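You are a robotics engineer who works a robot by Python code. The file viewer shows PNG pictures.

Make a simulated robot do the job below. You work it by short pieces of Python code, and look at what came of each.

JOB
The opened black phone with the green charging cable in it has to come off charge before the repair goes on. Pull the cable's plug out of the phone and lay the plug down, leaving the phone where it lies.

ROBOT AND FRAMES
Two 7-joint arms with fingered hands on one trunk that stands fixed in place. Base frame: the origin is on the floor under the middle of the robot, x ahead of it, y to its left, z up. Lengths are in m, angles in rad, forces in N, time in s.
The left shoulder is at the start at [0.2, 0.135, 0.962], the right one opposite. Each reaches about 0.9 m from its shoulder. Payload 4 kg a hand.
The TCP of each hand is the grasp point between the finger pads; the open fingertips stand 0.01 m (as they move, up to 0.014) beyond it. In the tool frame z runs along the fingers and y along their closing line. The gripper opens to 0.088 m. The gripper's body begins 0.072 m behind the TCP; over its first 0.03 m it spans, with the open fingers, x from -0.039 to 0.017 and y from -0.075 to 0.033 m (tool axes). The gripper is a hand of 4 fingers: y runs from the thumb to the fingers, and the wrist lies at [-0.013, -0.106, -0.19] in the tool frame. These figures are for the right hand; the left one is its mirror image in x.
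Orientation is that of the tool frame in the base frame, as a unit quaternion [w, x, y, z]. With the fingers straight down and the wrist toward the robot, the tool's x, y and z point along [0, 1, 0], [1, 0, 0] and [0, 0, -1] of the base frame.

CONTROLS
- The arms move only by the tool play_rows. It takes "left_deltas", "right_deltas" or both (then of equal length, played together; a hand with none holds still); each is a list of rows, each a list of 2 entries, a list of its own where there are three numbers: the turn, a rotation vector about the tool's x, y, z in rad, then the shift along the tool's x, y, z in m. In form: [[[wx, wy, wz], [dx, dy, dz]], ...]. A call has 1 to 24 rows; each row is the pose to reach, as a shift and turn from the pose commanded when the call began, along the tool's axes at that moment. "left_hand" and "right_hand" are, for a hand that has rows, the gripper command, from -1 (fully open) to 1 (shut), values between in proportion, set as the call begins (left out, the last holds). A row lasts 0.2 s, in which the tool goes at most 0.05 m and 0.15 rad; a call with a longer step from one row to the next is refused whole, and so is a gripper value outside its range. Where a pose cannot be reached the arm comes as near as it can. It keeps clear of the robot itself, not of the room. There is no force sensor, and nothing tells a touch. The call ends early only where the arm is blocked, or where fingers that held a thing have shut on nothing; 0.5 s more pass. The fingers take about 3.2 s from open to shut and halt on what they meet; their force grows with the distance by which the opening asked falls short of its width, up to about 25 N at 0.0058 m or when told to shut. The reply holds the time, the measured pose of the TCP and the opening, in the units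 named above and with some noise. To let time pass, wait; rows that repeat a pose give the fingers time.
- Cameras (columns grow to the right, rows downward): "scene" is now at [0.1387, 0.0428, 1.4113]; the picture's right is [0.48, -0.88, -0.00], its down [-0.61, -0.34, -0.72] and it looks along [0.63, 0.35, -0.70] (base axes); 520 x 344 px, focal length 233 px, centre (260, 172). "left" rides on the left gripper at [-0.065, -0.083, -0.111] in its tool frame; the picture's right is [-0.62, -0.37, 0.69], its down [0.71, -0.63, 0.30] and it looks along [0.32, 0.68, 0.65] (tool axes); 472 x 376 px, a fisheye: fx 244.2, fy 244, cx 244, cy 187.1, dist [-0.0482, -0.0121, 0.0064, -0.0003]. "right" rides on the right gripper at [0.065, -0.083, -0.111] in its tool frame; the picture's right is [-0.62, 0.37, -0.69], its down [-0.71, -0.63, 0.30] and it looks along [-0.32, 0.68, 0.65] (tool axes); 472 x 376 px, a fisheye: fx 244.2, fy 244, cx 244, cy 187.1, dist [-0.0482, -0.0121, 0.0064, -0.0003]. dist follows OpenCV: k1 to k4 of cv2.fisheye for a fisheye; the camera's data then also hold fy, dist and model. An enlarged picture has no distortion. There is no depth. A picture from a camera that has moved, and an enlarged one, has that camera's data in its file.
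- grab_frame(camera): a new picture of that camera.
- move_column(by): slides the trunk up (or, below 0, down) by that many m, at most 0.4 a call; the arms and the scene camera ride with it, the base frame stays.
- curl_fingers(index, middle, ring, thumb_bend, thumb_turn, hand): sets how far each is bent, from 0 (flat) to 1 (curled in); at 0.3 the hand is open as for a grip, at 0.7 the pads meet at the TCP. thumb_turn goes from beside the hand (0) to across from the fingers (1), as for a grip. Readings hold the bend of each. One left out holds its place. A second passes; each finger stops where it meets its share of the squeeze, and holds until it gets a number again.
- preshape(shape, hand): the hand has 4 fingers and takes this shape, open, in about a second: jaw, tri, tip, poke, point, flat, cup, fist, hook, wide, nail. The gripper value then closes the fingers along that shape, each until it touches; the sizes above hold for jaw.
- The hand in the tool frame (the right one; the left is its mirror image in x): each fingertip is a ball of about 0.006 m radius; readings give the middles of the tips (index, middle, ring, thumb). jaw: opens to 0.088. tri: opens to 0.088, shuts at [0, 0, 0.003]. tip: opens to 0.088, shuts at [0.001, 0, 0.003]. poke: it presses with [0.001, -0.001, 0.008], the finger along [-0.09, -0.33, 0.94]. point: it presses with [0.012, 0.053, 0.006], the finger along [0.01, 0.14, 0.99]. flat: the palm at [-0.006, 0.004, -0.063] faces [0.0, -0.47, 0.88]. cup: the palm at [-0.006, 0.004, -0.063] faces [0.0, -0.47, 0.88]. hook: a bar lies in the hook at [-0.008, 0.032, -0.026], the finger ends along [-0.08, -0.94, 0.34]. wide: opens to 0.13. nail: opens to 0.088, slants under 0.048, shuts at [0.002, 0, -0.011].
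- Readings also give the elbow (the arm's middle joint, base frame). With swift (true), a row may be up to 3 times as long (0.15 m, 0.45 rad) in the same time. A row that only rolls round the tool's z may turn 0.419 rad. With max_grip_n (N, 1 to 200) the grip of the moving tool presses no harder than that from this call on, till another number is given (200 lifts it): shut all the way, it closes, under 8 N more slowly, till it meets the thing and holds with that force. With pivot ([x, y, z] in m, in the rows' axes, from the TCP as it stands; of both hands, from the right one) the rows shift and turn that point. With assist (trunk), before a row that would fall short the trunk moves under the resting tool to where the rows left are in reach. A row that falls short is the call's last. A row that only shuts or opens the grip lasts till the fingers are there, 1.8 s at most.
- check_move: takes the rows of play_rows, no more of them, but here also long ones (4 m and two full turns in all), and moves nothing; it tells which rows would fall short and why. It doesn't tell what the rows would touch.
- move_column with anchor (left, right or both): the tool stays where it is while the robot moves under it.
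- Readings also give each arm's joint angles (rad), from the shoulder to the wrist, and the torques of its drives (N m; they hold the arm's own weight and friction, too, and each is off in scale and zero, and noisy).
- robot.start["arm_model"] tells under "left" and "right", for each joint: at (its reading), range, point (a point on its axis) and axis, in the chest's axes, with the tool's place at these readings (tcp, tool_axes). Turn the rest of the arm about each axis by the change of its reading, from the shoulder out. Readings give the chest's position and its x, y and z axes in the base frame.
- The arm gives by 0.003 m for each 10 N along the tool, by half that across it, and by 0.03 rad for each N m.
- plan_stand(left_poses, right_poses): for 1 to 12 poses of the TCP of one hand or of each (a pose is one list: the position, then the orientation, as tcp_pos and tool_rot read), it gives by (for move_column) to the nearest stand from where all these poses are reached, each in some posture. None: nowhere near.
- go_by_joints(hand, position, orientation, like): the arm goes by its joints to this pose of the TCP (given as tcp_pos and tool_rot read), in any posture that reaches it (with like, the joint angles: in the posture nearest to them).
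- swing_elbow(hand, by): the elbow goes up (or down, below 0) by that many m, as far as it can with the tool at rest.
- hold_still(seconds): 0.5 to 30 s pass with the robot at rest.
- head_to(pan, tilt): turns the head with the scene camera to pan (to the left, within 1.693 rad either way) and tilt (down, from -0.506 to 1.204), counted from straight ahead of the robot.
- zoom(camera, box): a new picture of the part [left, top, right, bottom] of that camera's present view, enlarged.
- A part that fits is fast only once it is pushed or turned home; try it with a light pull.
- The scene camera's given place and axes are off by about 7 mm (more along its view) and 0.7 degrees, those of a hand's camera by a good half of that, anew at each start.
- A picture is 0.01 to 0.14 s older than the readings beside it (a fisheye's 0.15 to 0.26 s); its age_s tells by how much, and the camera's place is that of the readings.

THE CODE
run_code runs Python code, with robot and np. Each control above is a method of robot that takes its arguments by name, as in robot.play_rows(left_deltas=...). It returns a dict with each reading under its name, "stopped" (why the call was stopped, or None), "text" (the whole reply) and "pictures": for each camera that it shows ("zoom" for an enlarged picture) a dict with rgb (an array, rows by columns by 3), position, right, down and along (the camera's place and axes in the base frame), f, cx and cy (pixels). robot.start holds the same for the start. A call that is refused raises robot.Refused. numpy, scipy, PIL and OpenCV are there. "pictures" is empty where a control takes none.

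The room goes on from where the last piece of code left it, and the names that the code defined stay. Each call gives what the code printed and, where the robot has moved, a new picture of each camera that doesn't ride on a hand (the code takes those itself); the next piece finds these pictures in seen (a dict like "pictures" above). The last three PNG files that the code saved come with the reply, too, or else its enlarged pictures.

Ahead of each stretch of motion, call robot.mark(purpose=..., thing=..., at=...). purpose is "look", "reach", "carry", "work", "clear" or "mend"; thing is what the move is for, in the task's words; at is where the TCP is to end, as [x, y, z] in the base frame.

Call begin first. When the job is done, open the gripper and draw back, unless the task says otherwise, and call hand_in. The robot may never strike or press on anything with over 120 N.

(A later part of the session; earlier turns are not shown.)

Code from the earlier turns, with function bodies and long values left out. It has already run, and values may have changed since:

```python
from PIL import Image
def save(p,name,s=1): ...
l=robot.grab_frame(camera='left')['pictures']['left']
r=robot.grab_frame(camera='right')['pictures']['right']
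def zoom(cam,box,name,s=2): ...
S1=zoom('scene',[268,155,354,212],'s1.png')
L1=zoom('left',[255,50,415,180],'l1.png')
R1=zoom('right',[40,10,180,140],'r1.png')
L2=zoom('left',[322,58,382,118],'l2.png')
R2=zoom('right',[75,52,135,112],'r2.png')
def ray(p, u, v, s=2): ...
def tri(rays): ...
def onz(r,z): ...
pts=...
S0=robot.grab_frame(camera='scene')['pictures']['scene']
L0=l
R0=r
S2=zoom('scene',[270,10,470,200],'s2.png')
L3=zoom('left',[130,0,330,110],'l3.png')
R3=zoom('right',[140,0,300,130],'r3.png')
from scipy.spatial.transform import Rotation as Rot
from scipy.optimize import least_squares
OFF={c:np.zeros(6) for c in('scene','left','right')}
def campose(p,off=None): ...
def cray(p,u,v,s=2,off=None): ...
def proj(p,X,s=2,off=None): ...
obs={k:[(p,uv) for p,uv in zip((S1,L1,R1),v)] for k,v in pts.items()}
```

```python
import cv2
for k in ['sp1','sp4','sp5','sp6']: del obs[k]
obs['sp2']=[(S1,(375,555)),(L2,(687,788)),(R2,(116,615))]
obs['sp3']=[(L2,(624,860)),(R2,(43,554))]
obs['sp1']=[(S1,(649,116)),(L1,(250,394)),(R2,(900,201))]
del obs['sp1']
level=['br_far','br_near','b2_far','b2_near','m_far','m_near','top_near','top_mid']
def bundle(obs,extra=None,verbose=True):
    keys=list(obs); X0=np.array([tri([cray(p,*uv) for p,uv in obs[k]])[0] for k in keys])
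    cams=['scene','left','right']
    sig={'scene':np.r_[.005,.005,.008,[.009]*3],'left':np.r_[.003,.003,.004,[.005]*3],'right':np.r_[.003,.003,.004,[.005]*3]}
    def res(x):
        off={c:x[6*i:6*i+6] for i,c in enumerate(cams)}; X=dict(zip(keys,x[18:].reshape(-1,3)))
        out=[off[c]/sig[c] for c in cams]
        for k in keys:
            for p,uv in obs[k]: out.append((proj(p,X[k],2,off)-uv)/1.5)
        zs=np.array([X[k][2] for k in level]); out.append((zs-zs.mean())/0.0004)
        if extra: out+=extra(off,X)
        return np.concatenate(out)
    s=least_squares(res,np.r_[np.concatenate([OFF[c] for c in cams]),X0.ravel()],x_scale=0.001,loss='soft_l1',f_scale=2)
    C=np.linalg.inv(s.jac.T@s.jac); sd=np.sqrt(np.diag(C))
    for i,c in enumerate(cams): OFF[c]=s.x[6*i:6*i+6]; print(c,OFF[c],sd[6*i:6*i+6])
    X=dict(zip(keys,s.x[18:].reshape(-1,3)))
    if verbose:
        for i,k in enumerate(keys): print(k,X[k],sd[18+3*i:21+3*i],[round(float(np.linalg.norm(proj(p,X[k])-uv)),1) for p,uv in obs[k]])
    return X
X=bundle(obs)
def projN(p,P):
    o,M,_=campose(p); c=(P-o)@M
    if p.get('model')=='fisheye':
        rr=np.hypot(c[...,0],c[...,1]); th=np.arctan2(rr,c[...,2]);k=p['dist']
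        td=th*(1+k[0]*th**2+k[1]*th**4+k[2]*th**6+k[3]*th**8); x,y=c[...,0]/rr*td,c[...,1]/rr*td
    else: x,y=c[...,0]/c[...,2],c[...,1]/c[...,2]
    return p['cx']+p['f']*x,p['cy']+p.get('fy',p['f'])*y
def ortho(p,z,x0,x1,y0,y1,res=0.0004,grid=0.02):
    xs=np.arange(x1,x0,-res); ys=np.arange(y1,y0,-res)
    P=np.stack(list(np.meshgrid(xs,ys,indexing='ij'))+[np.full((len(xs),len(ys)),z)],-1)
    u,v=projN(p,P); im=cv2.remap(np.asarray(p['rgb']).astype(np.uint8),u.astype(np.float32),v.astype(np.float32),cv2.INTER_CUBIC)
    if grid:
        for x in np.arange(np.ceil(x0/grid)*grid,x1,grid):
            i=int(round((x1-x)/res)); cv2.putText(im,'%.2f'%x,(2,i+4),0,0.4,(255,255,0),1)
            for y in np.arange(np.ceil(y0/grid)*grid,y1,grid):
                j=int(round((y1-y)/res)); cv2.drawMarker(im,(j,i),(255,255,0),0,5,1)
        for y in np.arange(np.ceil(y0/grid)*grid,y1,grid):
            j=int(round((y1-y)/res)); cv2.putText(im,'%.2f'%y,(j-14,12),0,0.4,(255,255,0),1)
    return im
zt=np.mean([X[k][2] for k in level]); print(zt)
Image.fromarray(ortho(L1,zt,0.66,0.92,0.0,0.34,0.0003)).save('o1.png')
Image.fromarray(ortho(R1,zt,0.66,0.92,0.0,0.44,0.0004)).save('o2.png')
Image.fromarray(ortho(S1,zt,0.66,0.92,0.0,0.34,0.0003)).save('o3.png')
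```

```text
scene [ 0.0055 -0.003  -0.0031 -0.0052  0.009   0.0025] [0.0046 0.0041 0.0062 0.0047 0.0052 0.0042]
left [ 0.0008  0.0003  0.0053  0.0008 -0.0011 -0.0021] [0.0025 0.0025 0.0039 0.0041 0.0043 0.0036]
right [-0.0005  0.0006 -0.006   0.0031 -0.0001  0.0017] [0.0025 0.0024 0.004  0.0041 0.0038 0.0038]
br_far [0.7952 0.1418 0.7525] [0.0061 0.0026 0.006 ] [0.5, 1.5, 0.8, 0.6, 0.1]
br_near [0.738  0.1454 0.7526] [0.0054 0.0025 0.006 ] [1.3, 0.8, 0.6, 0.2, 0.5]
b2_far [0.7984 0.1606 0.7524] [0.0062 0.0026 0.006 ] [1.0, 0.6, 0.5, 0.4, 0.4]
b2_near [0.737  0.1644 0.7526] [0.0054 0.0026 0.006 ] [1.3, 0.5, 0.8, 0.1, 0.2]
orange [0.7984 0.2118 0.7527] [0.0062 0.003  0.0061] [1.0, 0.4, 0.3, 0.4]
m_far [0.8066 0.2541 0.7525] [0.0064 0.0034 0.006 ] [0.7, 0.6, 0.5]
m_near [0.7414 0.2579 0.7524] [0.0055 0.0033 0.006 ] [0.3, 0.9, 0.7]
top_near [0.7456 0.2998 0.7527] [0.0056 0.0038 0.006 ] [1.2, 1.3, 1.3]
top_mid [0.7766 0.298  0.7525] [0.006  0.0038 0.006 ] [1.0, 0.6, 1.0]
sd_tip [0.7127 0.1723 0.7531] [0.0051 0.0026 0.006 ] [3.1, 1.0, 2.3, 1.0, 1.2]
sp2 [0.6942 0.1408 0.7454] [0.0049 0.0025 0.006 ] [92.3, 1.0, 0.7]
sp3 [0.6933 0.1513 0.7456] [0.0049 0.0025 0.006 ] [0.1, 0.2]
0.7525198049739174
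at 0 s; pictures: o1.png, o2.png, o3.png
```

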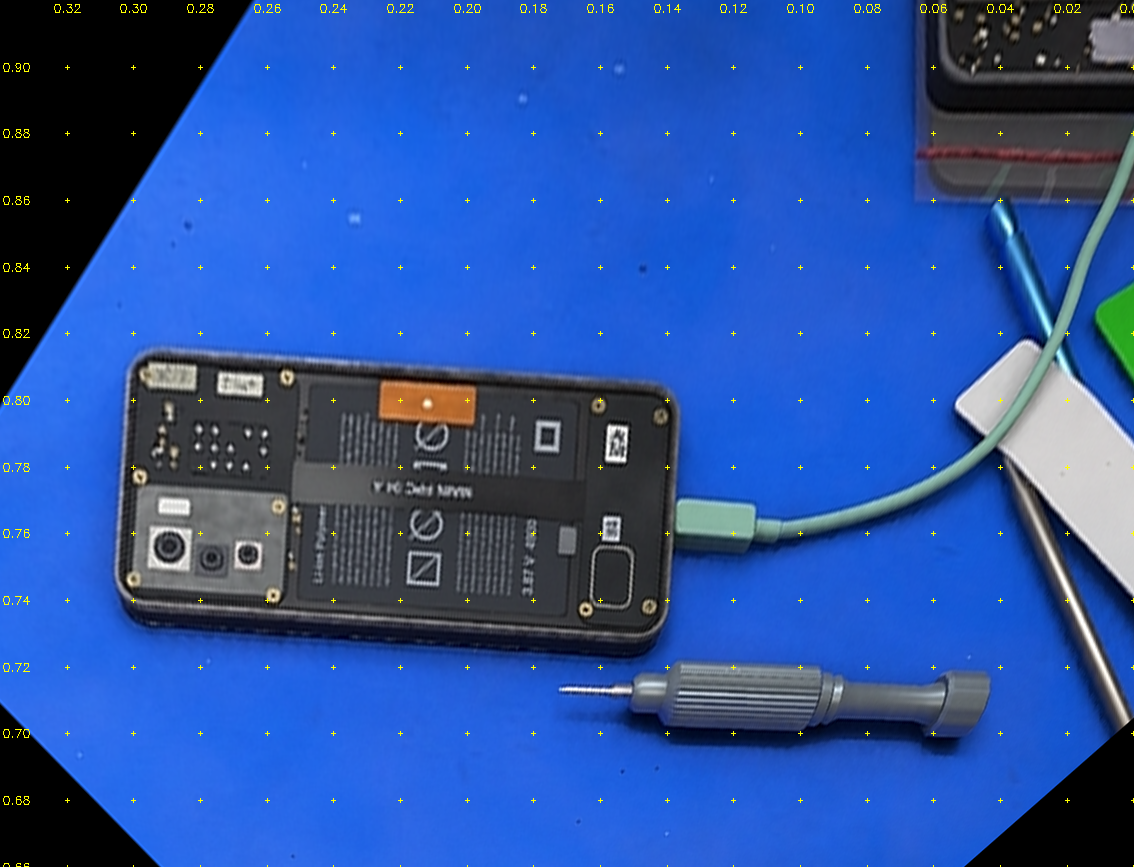

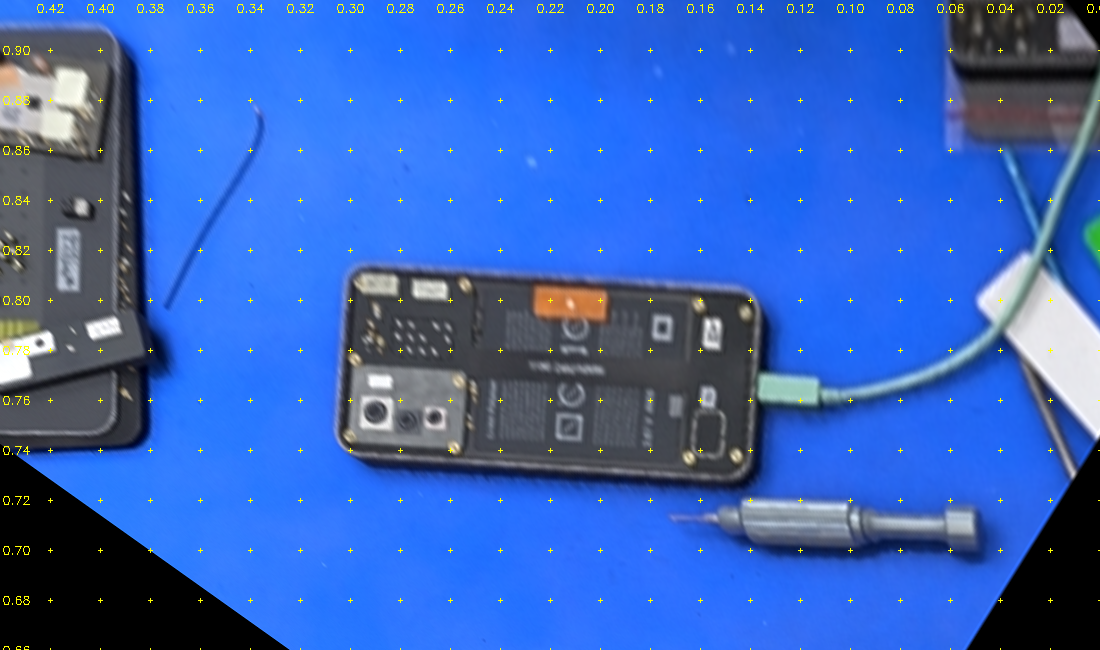

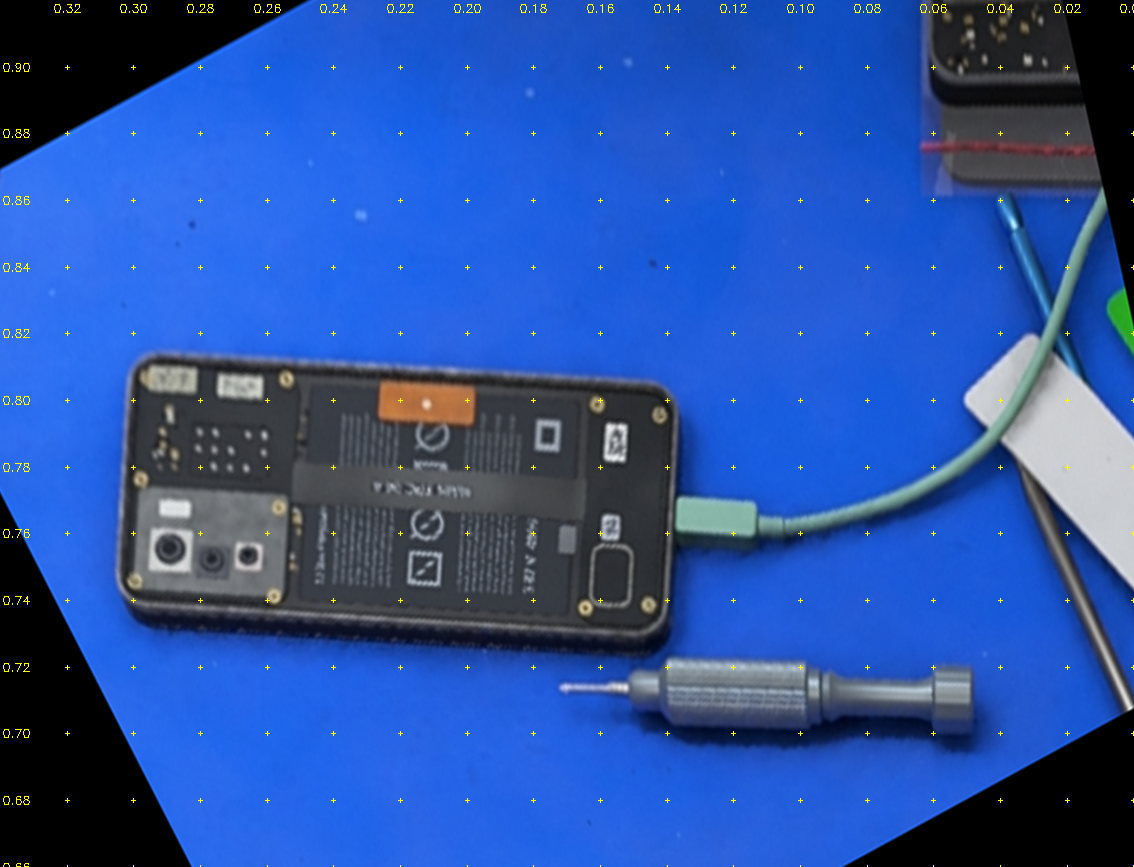

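```python
obs['sp2']=obs['sp2'][1:]
obs['sp4']=[(S1,(614,230)),(R2,(857,397)),(L1,tuple(proj(L1,[0.8395,0.1473,zt])))]
obs['sp5']=[(S1,(560,104)),(R3,(106,418)),(L1,tuple(proj(L1,[0.8903,0.1833,zt])))]
obs['sp1']=[(S1,(649,116)),(R3,(180,484)),(L1,tuple(proj(L1,[0.8993,0.1542,zt])))]
obs['sp6']=[(S1,(385,119)),(R1,tuple(proj(R1,[0.8555,0.2275,zt]))),(L1,(98,572))]
X=bundle(obs)
# cable
def curve_tri(pa,A,pb,B):
    B=np.array(B,float); Bd=np.concatenate([np.linspace(B[i],B[i+1],40) for i in range(len(B)-1)])
    rb=[cray(pb,*b) for b in Bd]
    for a in A:
        ra=cray(pa,*a); c=[tri([ra,r_]) for r_ in rb]
        e=[np.linalg.norm(np.cross(x[0]-ra[0],ra[1])) for x in c]; i=int(np.argmin(e)); print(a,c[i])
curve_tri(R0,[(225,176),(260,205),(300,219),(350,215),(400,207),(450,185),(520,152),(600,95),(700,50),(800,6)],S2,[(340,651),(365,659),(400,661),(425,651),(455,628),(480,610),(510,565),(545,518),(570,470),(588,413),(620,365),(660,280),(705,195),(743,110)])
print('ring',tri([cray(S2,402,432),cray(L3,520,305)]))
print('ring LED D',tri([cray(L3,515,270),cray(R3,459,38)]))
print('lamp',tri([cray(S2,298,390),cray(L3,352,555)]))
L4=zoom('left',[150,0,260,50],'l4.png')
```

```text
scene [ 0.0022 -0.0022 -0.0029 -0.004   0.0128  0.005 ] [0.0037 0.0035 0.0061 0.0042 0.0043 0.0039]
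left [ 0.0007 -0.0007  0.005  -0.001  -0.0003 -0.0021] [0.0024 0.0024 0.0038 0.004  0.0041 0.0036]
right [-0.0006  0.0007 -0.0054  0.0045 -0.0006  0.0015] [0.0025 0.0024 0.0038 0.0041 0.0036 0.0038]
br_far [0.7946 0.1416 0.7531] [0.0059 0.0026 0.0058] [0.9, 1.5, 0.8, 0.6, 0.3]
br_near [0.7376 0.1451 0.7532] [0.0052 0.0025 0.0058] [0.6, 0.7, 0.6, 0.5, 0.2]
b2_far [0.7978 0.1604 0.753 ] [0.006  0.0026 0.0058] [0.7, 0.6, 0.6, 0.4, 0.1]
b2_near [0.7366 0.1641 0.7532] [0.0052 0.0026 0.0058] [1.1, 0.4, 0.7, 0.4, 0.0]
orange [0.7978 0.2114 0.7534] [0.006  0.003  0.0059] [0.8, 0.3, 0.4, 0.3]
m_far [0.806  0.2536 0.7531] [0.0061 0.0033 0.0058] [0.5, 0.5, 0.5]
m_near [0.741  0.2575 0.753 ] [0.0053 0.0033 0.0058] [0.4, 0.6, 0.9]
top_near [0.7452 0.2994 0.7533] [0.0054 0.0037 0.0058] [0.9, 1.1, 1.4]
top_mid [0.7761 0.2975 0.7531] [0.0058 0.0037 0.0058] [0.6, 0.5, 0.9]
sd_tip [0.7124 0.1719 0.7537] [0.0049 0.0026 0.0058] [2.3, 1.1, 2.3, 0.7, 1.2]
sp2 [0.694  0.1404 0.7462] [0.0047 0.0024 0.0058] [0.1, 0.1]
sp3 [0.693  0.1509 0.7463] [0.0047 0.0025 0.0058] [0.2, 0.2]
sp4 [0.8477 0.1448 0.7457] [0.0067 0.0027 0.0061] [0.6, 0.5, 0.4]
sp5 [0.9004 0.1816 0.7453] [0.0075 0.003  0.0062] [0.2, 0.3, 0.1]
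sp1 [0.9093 0.1519 0.7455] [0.0077 0.0028 0.0062] [0.3, 0.3, 0.1]
sp6 [0.8623 0.2331 0.7463] [0.007  0.0033 0.0062] [0.1, 0.1, 0.1]
(225, 176) (array([0.7651, 0.1117, 0.7495]), [0.0, 0.0])
(260, 205) (array([0.8   , 0.0819, 0.7175]), [0.0, 0.0])
(300, 219) (array([0.8056, 0.0431, 0.7398]), [0.0, 0.0])
(350, 215) (array([0.8507, 0.0187, 0.744 ]), [0.2, 0.2])
(400, 207) (array([ 0.8946, -0.005 ,  0.7591]), [0.0, 0.0])
(450, 185) (array([ 0.9533, -0.0182,  0.7808]), [0.1, 0.1])
(520, 152) (array([ 1.0012, -0.0352,  0.8446]), [0.1, 0.1])
(600, 95) (array([ 1.0236, -0.0329,  0.9481]), [0.0, 0.0])
(700, 50) (array([ 1.0866, -0.0464,  1.0669]), [0.1, 0.1])
(800, 6) (array([ 1.0806, -0.0492,  1.2086]), [0.9, 0.9])
ring (array([0.9162, 0.1297, 0.9266]), [0.5, 0.5])
ring LED D (array([0.8868, 0.1308, 0.94  ]), [1.1, 1.1])
lamp (array([0.9369, 0.2485, 0.9294]), [1.4, 1.4])
l4.png 2.98 times; it has an f, cx and cy of its own {'position': array([0.4941, 0.2371, 1.0338]), 'right': array([-0.3681, -0.6204, -0.6926]), 'down': array([-0.6291,  0.7147, -0.3059]), 'along': array([ 0.6847,  0.3231, -0.6533]), 'f': 727.3, 'cx': 408.6, 'cy': 877.1, 'age_s': 0.236} (472, 472, 3)
at 0 s; pictures: l4.png
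```

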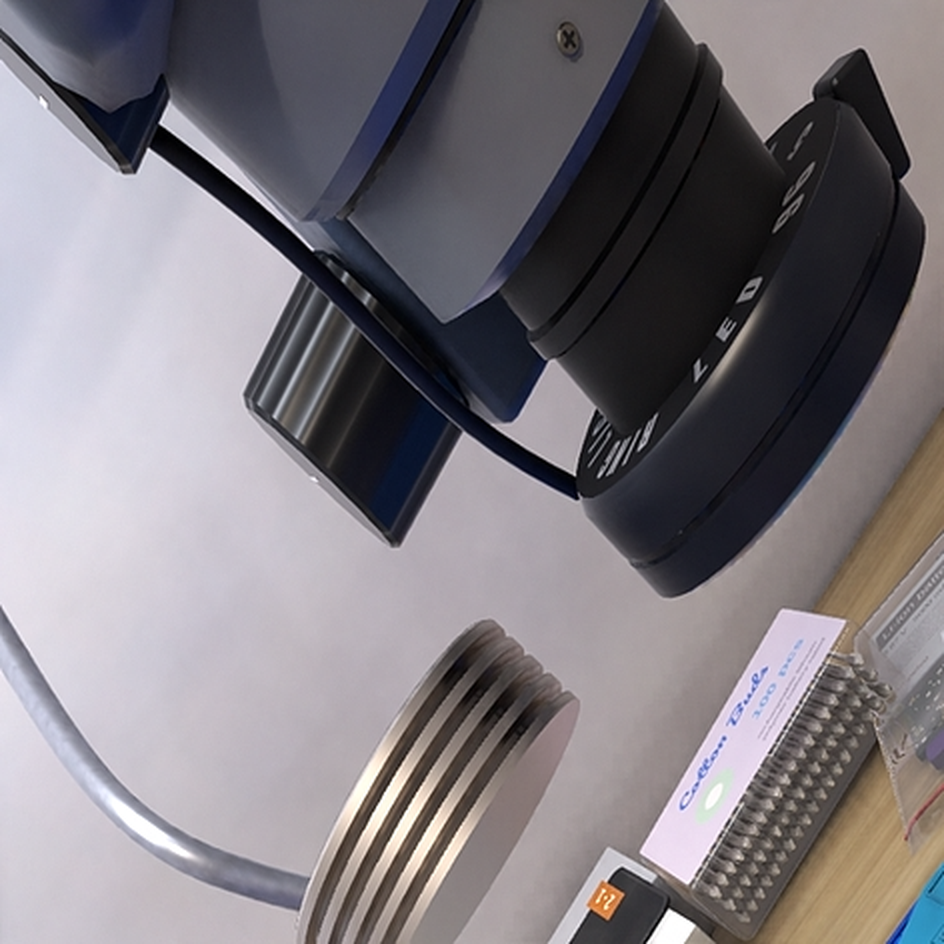

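```python
from scipy.spatial.transform import Slerp
def q2R(q): return Rot.from_quat([q[1],q[2],q[3],q[0]])
st=robot.start
CMD={h:(np.array(st[h+'_tcp_pos']),q2R(st[h+'_tool_rot'])) for h in('left','right')}
Rdown=Rot.from_matrix(np.array([[0,1,0],[1,0,0],[0,0,-1.]]).T)
def orient(yaw,lean,pitch=0): # lean>0: top of hand toward -y
    return Rot.from_euler('z',yaw)*Rot.from_euler('y',pitch)*Rot.from_euler('x',lean)*Rdown
def ease(n):
    t=np.arange(1,n+1)/n; return 0.5-0.5*np.cos(np.pi*t)
def path(h,p1,R1,n,ctrl=None):
    p0,R0_=CMD[h]; sl=Slerp([0,1],Rot.concatenate([R0_,R1])); p1=np.array(p1); out=[]
    for s in ease(n):
        p=p0+(p1-p0)*s if ctrl is None else (1-s)**2*p0+2*s*(1-s)*np.array(ctrl)+s*s*p1
        out.append((p,sl(min(1,s))))
    return out
def rows(h,poses):
    p0,R0_=CMD[h]
    return [[(R0_.inv()*R_).as_rotvec().tolist(),R0_.inv().apply(p-p0).tolist()] for p,R_ in poses]
LOG=[]
def tips(r_,h): return np.array(r_[h+'_tcp_pos'])+q2R(r_[h+'_tool_rot']).apply(np.array(r_[h+'_fingertips']))
def show(r_):
    print('t',r_['t'],'stopped',r_['stopped'],'chest',r_['chest position'])
    for h in('left','right'):
        print(h,np.array(r_[h+'_tcp_pos']),'err mm',(np.array(r_[h+'_tcp_pos'])-CMD[h][0])*1000,'rot err',(q2R(r_[h+'_tool_rot'])*CMD[h][1].inv()).as_rotvec(),'w',r_[h+'_width'],r_[h+'_bend'])
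        print('  tips tool',r_[h+'_fingertips']); print('  tips base',tips(r_,h).round(4).tolist()); print('  tq',r_[h+'_joint torques'],'q',r_[h+'_joint angles'])
def play(left=None,right=None,**kw):
    a={}
    if left: a['left_deltas']=rows('left',left)
    if right: a['right_deltas']=rows('right',right)
    r_=robot.play_rows(**a,**kw)
    if left: CMD['left']=left[-1]
    if right: CMD['right']=right[-1]
    LOG.append(r_); show(r_)
    if r_['stopped']: print(r_['text'])
    return r_
yaw=-np.radians(3.9)
RL=orient(yaw,-np.radians(4)); RR=orient(yaw,np.radians(22))
pl=path('left',[0.774,0.268,0.800],RL,12,ctrl=[0.745,0.273,0.88])
pr=path('right',[0.764,0.122,0.797],RR,12,ctrl=[0.745,0.08,0.89])
print(robot.check_move(left_deltas=rows('left',pl),right_deltas=rows('right',pr))['text'])
pl2=pl+[(np.array([0.774,0.268,0.752]),RL)]*2; pr2=pr+[(np.array([0.764,0.124,0.752]),RR),(np.array([0.761,0.08,0.752]),RR)]
print(robot.check_move(left_deltas=rows('left',pl2),right_deltas=rows('right',pr2))['text'])
for P,h in((pl,'left'),(pr,'right')): print(np.linalg.norm(np.diff([CMD[h][0]]+[p for p,_ in P],axis=0),axis=1))
S3=zoom('scene',[365,160,465,240],'s3.png')
```

```text
every row is in reach
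left fingertips at the last pose, as now bent (base frame): [[0.822, 0.259, 0.801], [0.824, 0.273, 0.799], [0.825, 0.287, 0.801], [0.724, 0.271, 0.801]]
right fingertips at the last pose, as now bent (base frame): [[0.812, 0.124, 0.798], [0.812, 0.112, 0.792], [0.811, 0.097, 0.79], [0.713, 0.126, 0.797]]
every row is in reach
left fingertips at the last pose, as now bent (base frame): [[0.823, 0.259, 0.753], [0.825, 0.273, 0.751], [0.826, 0.287, 0.753], [0.724, 0.271, 0.753]]
right fingertips at the last pose, as now bent (base frame): [[0.809, 0.082, 0.753], [0.809, 0.07, 0.747], [0.808, 0.056, 0.745], [0.71, 0.084, 0.752]]
[0.0059 0.017  0.0257 0.0312 0.0332 0.032  0.0287 0.0241 0.0191 0.014  0.0086 0.0029]
[0.0078 0.0222 0.0337 0.0409 0.0434 0.0418 0.0372 0.031  0.0242 0.0174 0.0106 0.0035]
s3.png 4.30 times; it has an f, cx and cy of its own {'position': array([0.1387, 0.0428, 1.4113]), 'right': array([ 0.4837, -0.8752, -0.0005]), 'down': array([-0.6096, -0.3365, -0.7178]), 'along': array([ 0.628 ,  0.3475, -0.6963]), 'f': 1001.3, 'cx': -406.5, 'cy': 51.6, 'age_s': 0.047} (344, 520, 3)
at 0 s; pictures: scene, s3.png
```

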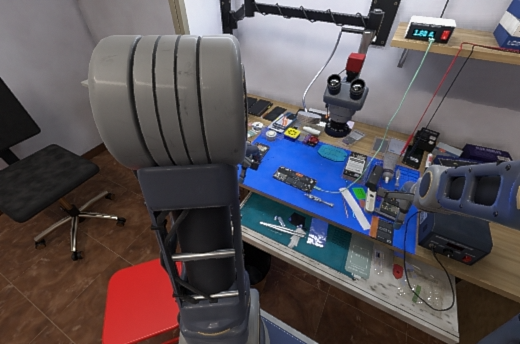

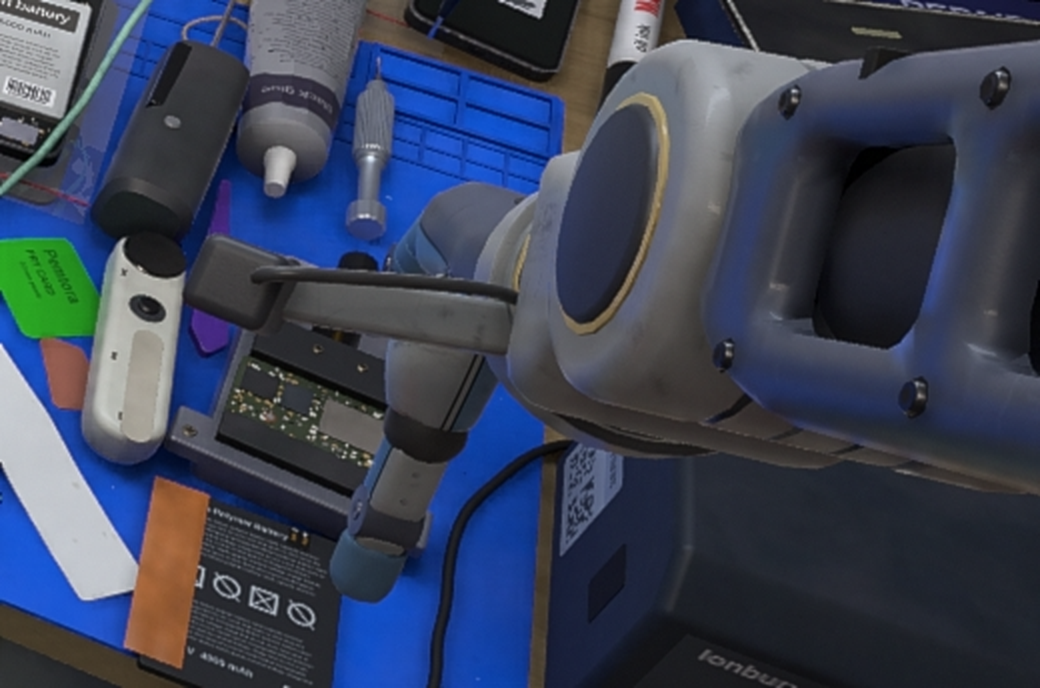

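```python
robot.mark(purpose='reach',thing="the green cable's plug and the phone",at=[0.764,0.122,0.797])
r_=robot.preshape(shape='tip',hand='right'); show(r_)
r_=play(pl,pr,right_hand=0.42)
def grab(c):
    p=robot.grab_frame(camera=c)['pictures'][c]; p['cam']=c; return p
LA=grab('left'); RA=grab('right'); save(LA,'l.png',2); save(RA,'r.png',2)
```

```text
t 0.9 stopped None chest [0.2016, 0.0001, 0.9616]
left [0.5774 0.3033 0.9218] err mm [ 0.1 -0.4  0.2] rot err [0. 0. 0.] w 0.0875 [0.3, 0.3, 0.3, 0.3, 0.97]
  tips tool [[-0.0048, 0.0491, 0.0015], [0.0092, 0.0502, 0.0023], [0.0232, 0.0503, 0.001], [0.0002, -0.0496, 0.0011]]
  tips base [[0.6265, 0.2985, 0.9202], [0.6276, 0.3125, 0.9194], [0.6277, 0.3265, 0.9207], [0.5278, 0.3035, 0.9208]]
  tq [0.58, -8.07, -0.23, -4.6, 0.32, -0.04, 0.13] q [0.494, 0.11, -0.101, 2.26, -2.091, -0.41, 1.641]
right [ 0.6122 -0.1002  0.9406] err mm [-0.1 -0.1  0.2] rot err [0. 0. 0.] w 0.0881 [0.31, 0.9, 0.93, 0.33, 0.97]
  tips tool [[0.0006, 0.0493, 0.0019], [-0.0069, -0.0036, -0.0351], [-0.0212, -0.0056, -0.044], [-0.0005, -0.0501, 0.0009]]
  tips base [[0.6615, -0.0996, 0.9387], [0.6086, -0.1071, 0.9757], [0.6066, -0.1214, 0.9846], [0.5621, -0.1007, 0.9397]]
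  tq [-0.03, -5.17, -0.2, -5.19, 0.08, -0.49, -0.03] q [-0.869, 0.037, -0.812, 2.292, -0.065, 0.18, 0.124]
t 4.3 stopped None chest [0.202, 0.0003, 0.9618]
left [0.7752 0.2693 0.8021] err mm [1.2 1.3 2.1] rot err [ 0.0019  0.0003 -0.0013] w 0.0875 [0.3, 0.3, 0.3, 0.3, 0.97]
  tips tool [[-0.0048, 0.0491, 0.0015], [0.0092, 0.0502, 0.0023], [0.0232, 0.0503, 0.001], [0.0002, -0.0496, 0.0011]]
  tips base [[0.8238, 0.261, 0.8009], [0.8259, 0.2748, 0.7992], [0.827, 0.2888, 0.7995], [0.7257, 0.2729, 0.801]]
  tq [0.77, -16.65, 0.73, -4.21, 0.32, -0.05, 0.1] q [0.374, 0.707, 0.047, 1.733, -1.963, -0.29, 1.667]
right [0.763  0.124  0.7991] err mm [-1.   2.   2.1] rot err [-0.004  -0.0033  0.004 ] w 0.0258 [0.58, 0.93, 0.95, 0.59, 1.0]
  tips tool [[0.0, 0.0177, 0.0033], [-0.0072, -0.0029, -0.0387], [-0.0212, -0.006, -0.0466], [0.0001, -0.021, 0.0024]]
  tips base [[0.7808, 0.1241, 0.7961], [0.7586, 0.1032, 0.8324], [0.7545, 0.0875, 0.8345], [0.7421, 0.1263, 0.7968]]
  tq [-0.59, -16.27, 0.49, -4.31, 0.03, -0.56, 0.05] q [-0.29, 0.728, 0.131, 1.785, 0.513, -0.126, 0.014]
at 4 s; pictures: scene, l.png, r.png
```

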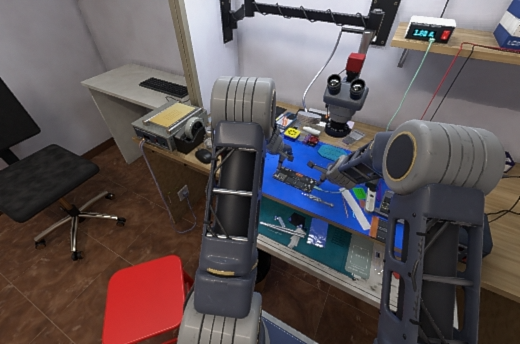

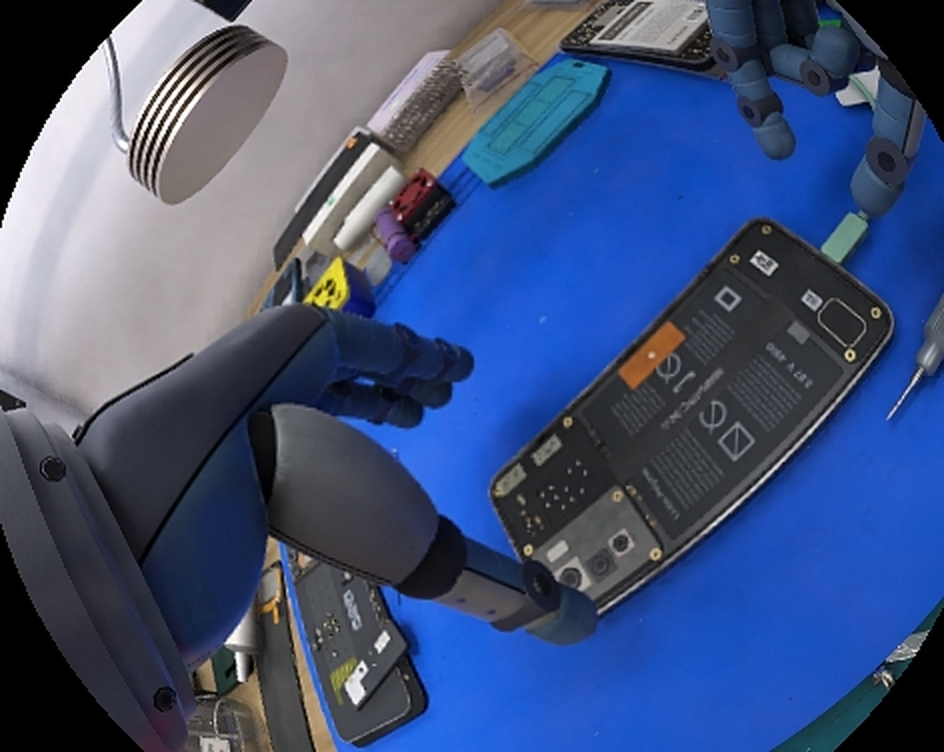

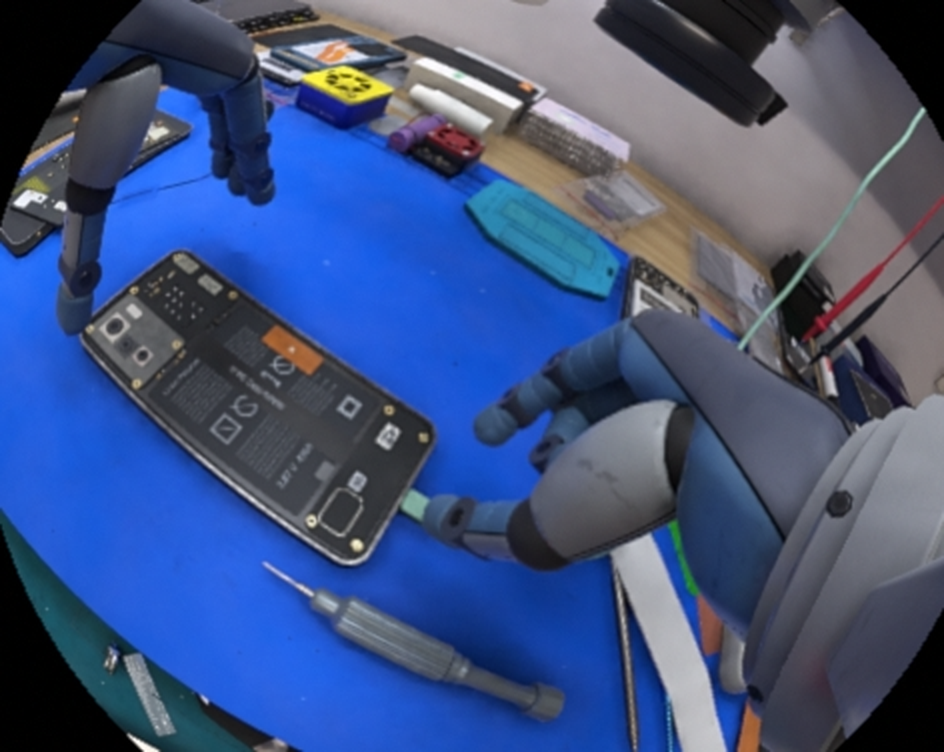

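```python
def zoom(cam,box,name,s=2):
    z=robot.zoom(camera=cam,box=box); p=z['pictures']['zoom']; p['cam']=cam
    if name: save(p,name,s)
    print(name,p['position'],p['along'],p['f'],p['age_s'])
    return p
print(LA['position'],LA['along'],RA['position'],RA['along'])
LA1=zoom('left',[355,55,455,190],'la1.png')
LA2=zoom('left',[235,165,365,325],'la2.png')
RA1=zoom('right',[130,165,270,305],'ra1.png')
RA2=zoom('right',[25,80,160,205],None)
SA1=zoom('scene',[255,145,345,205],None)
for nm,p in(('LA1',LA1),('LA2',LA2),('RA1',RA1),('RA2',RA2),('SA1',SA1)):
    print(nm,{k:proj(p,X[k]).round().tolist() for k in X if (0<proj(p,X[k])).all() and (proj(p,X[k])<944).all()})
```

```text
[0.6855 0.2155 0.9178] [ 0.7027  0.23   -0.6732] [0.6811 0.148  0.9258] [ 0.6805 -0.1039 -0.7253]
la1.png [0.6855 0.2155 0.9178] [ 0.7027  0.23   -0.6732] 418.4 0.206
la2.png [0.6855 0.2155 0.9178] [ 0.7027  0.23   -0.6732] 562.4 0.206
ra1.png [0.6811 0.148  0.9258] [ 0.6805 -0.1039 -0.7253] 682.2 0.195
None [0.6811 0.148  0.9258] [ 0.6805 -0.1039 -0.7253] 376.0 0.195
None [0.1393 0.043  1.4115] [ 0.6277  0.3474 -0.6966] 1335.0 0.017
LA1 {'br_far': [135.0, 595.0], 'br_near': [447.0, 740.0], 'b2_far': [50.0, 664.0], 'b2_near': [346.0, 837.0], 'sp2': [896.0, 904.0]}
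LA2 {'orange': [514.0, 56.0], 'm_far': [313.0, 209.0], 'm_near': [542.0, 533.0], 'top_near': [318.0, 691.0], 'top_mid': [229.0, 510.0]}
RA1 {'br_far': [586.0, 287.0], 'br_near': [373.0, 612.0], 'b2_far': [487.0, 211.0], 'b2_near': [231.0, 546.0], 'orange': [188.0, 39.0], 'sd_tip': [37.0, 702.0], 'sp4': [677.0, 84.0]}
RA2 {'orange': [888.0, 674.0], 'm_far': [767.0, 576.0], 'm_near': [531.0, 727.0], 'top_near': [361.0, 612.0], 'top_mid': [509.0, 545.0]}
SA1 {'br_far': [700.0, 418.0], 'br_near': [633.0, 526.0], 'b2_far': [650.0, 394.0], 'b2_near': [578.0, 507.0], 'orange': [511.0, 343.0], 'm_far': [409.0, 289.0], 'm_near': [324.0, 401.0], 'top_near': [220.0, 352.0], 'top_mid': [262.0, 300.0], 'sd_tip': [529.0, 547.0], 'sp2': [598.0, 637.0], 'sp3': [566.0, 626.0], 'sp4': [736.0, 334.0], 'sp5': [684.0, 214.0], 'sp1': [769.0, 225.0], 'sp6': [518.0, 228.0]}
at 4 s; pictures: la1.png, la2.png, ra1.png
```

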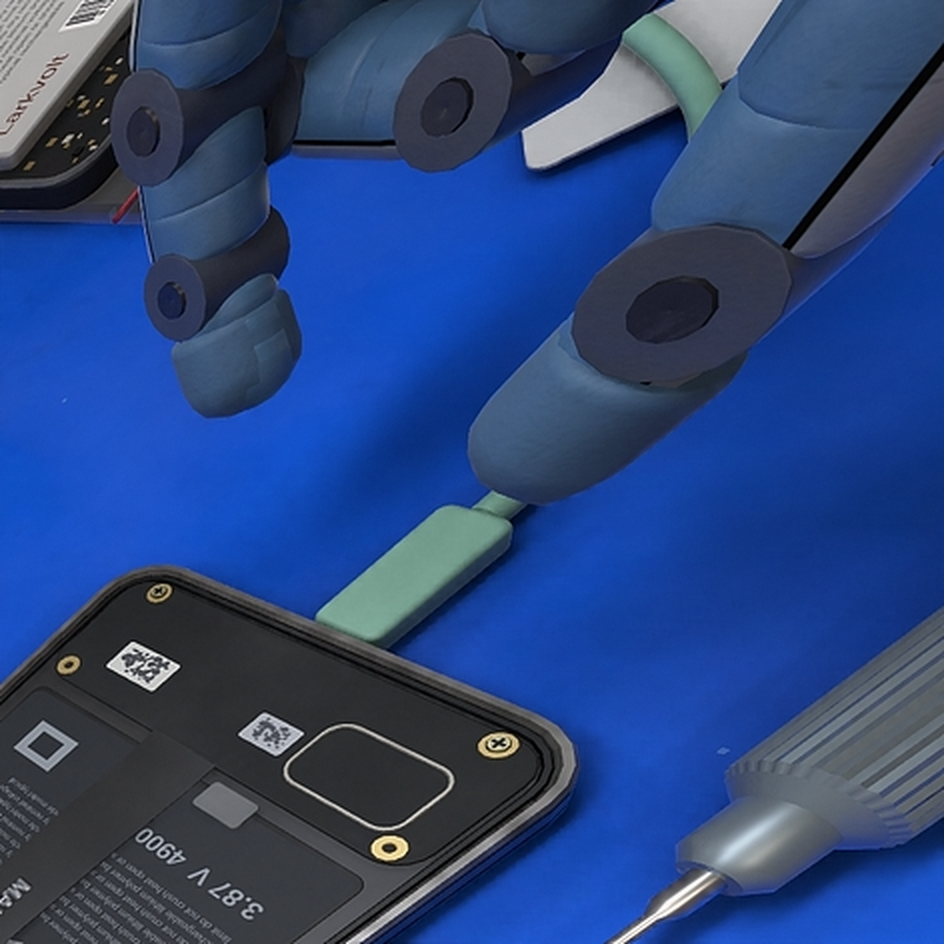

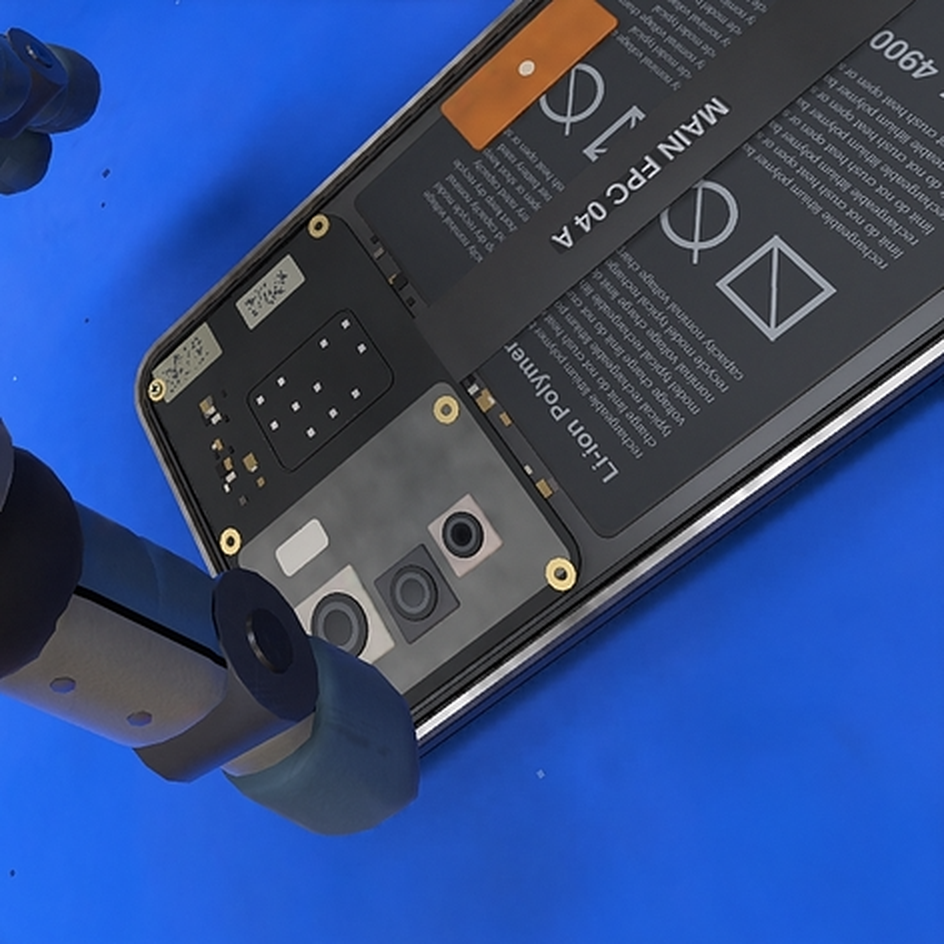

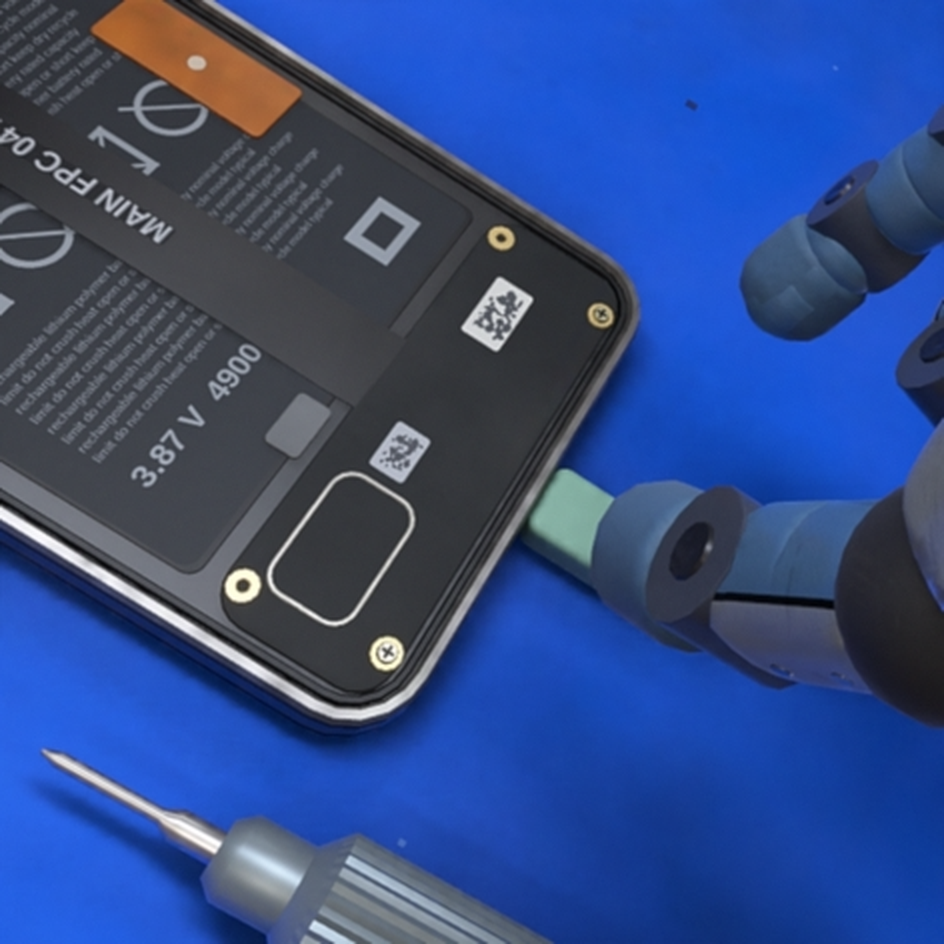

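```python
save(RA2,'ra2.png',2); save(SA1,'sa1.png',2)
```

```text
at 4 s; pictures: ra2.png, sa1.png
```

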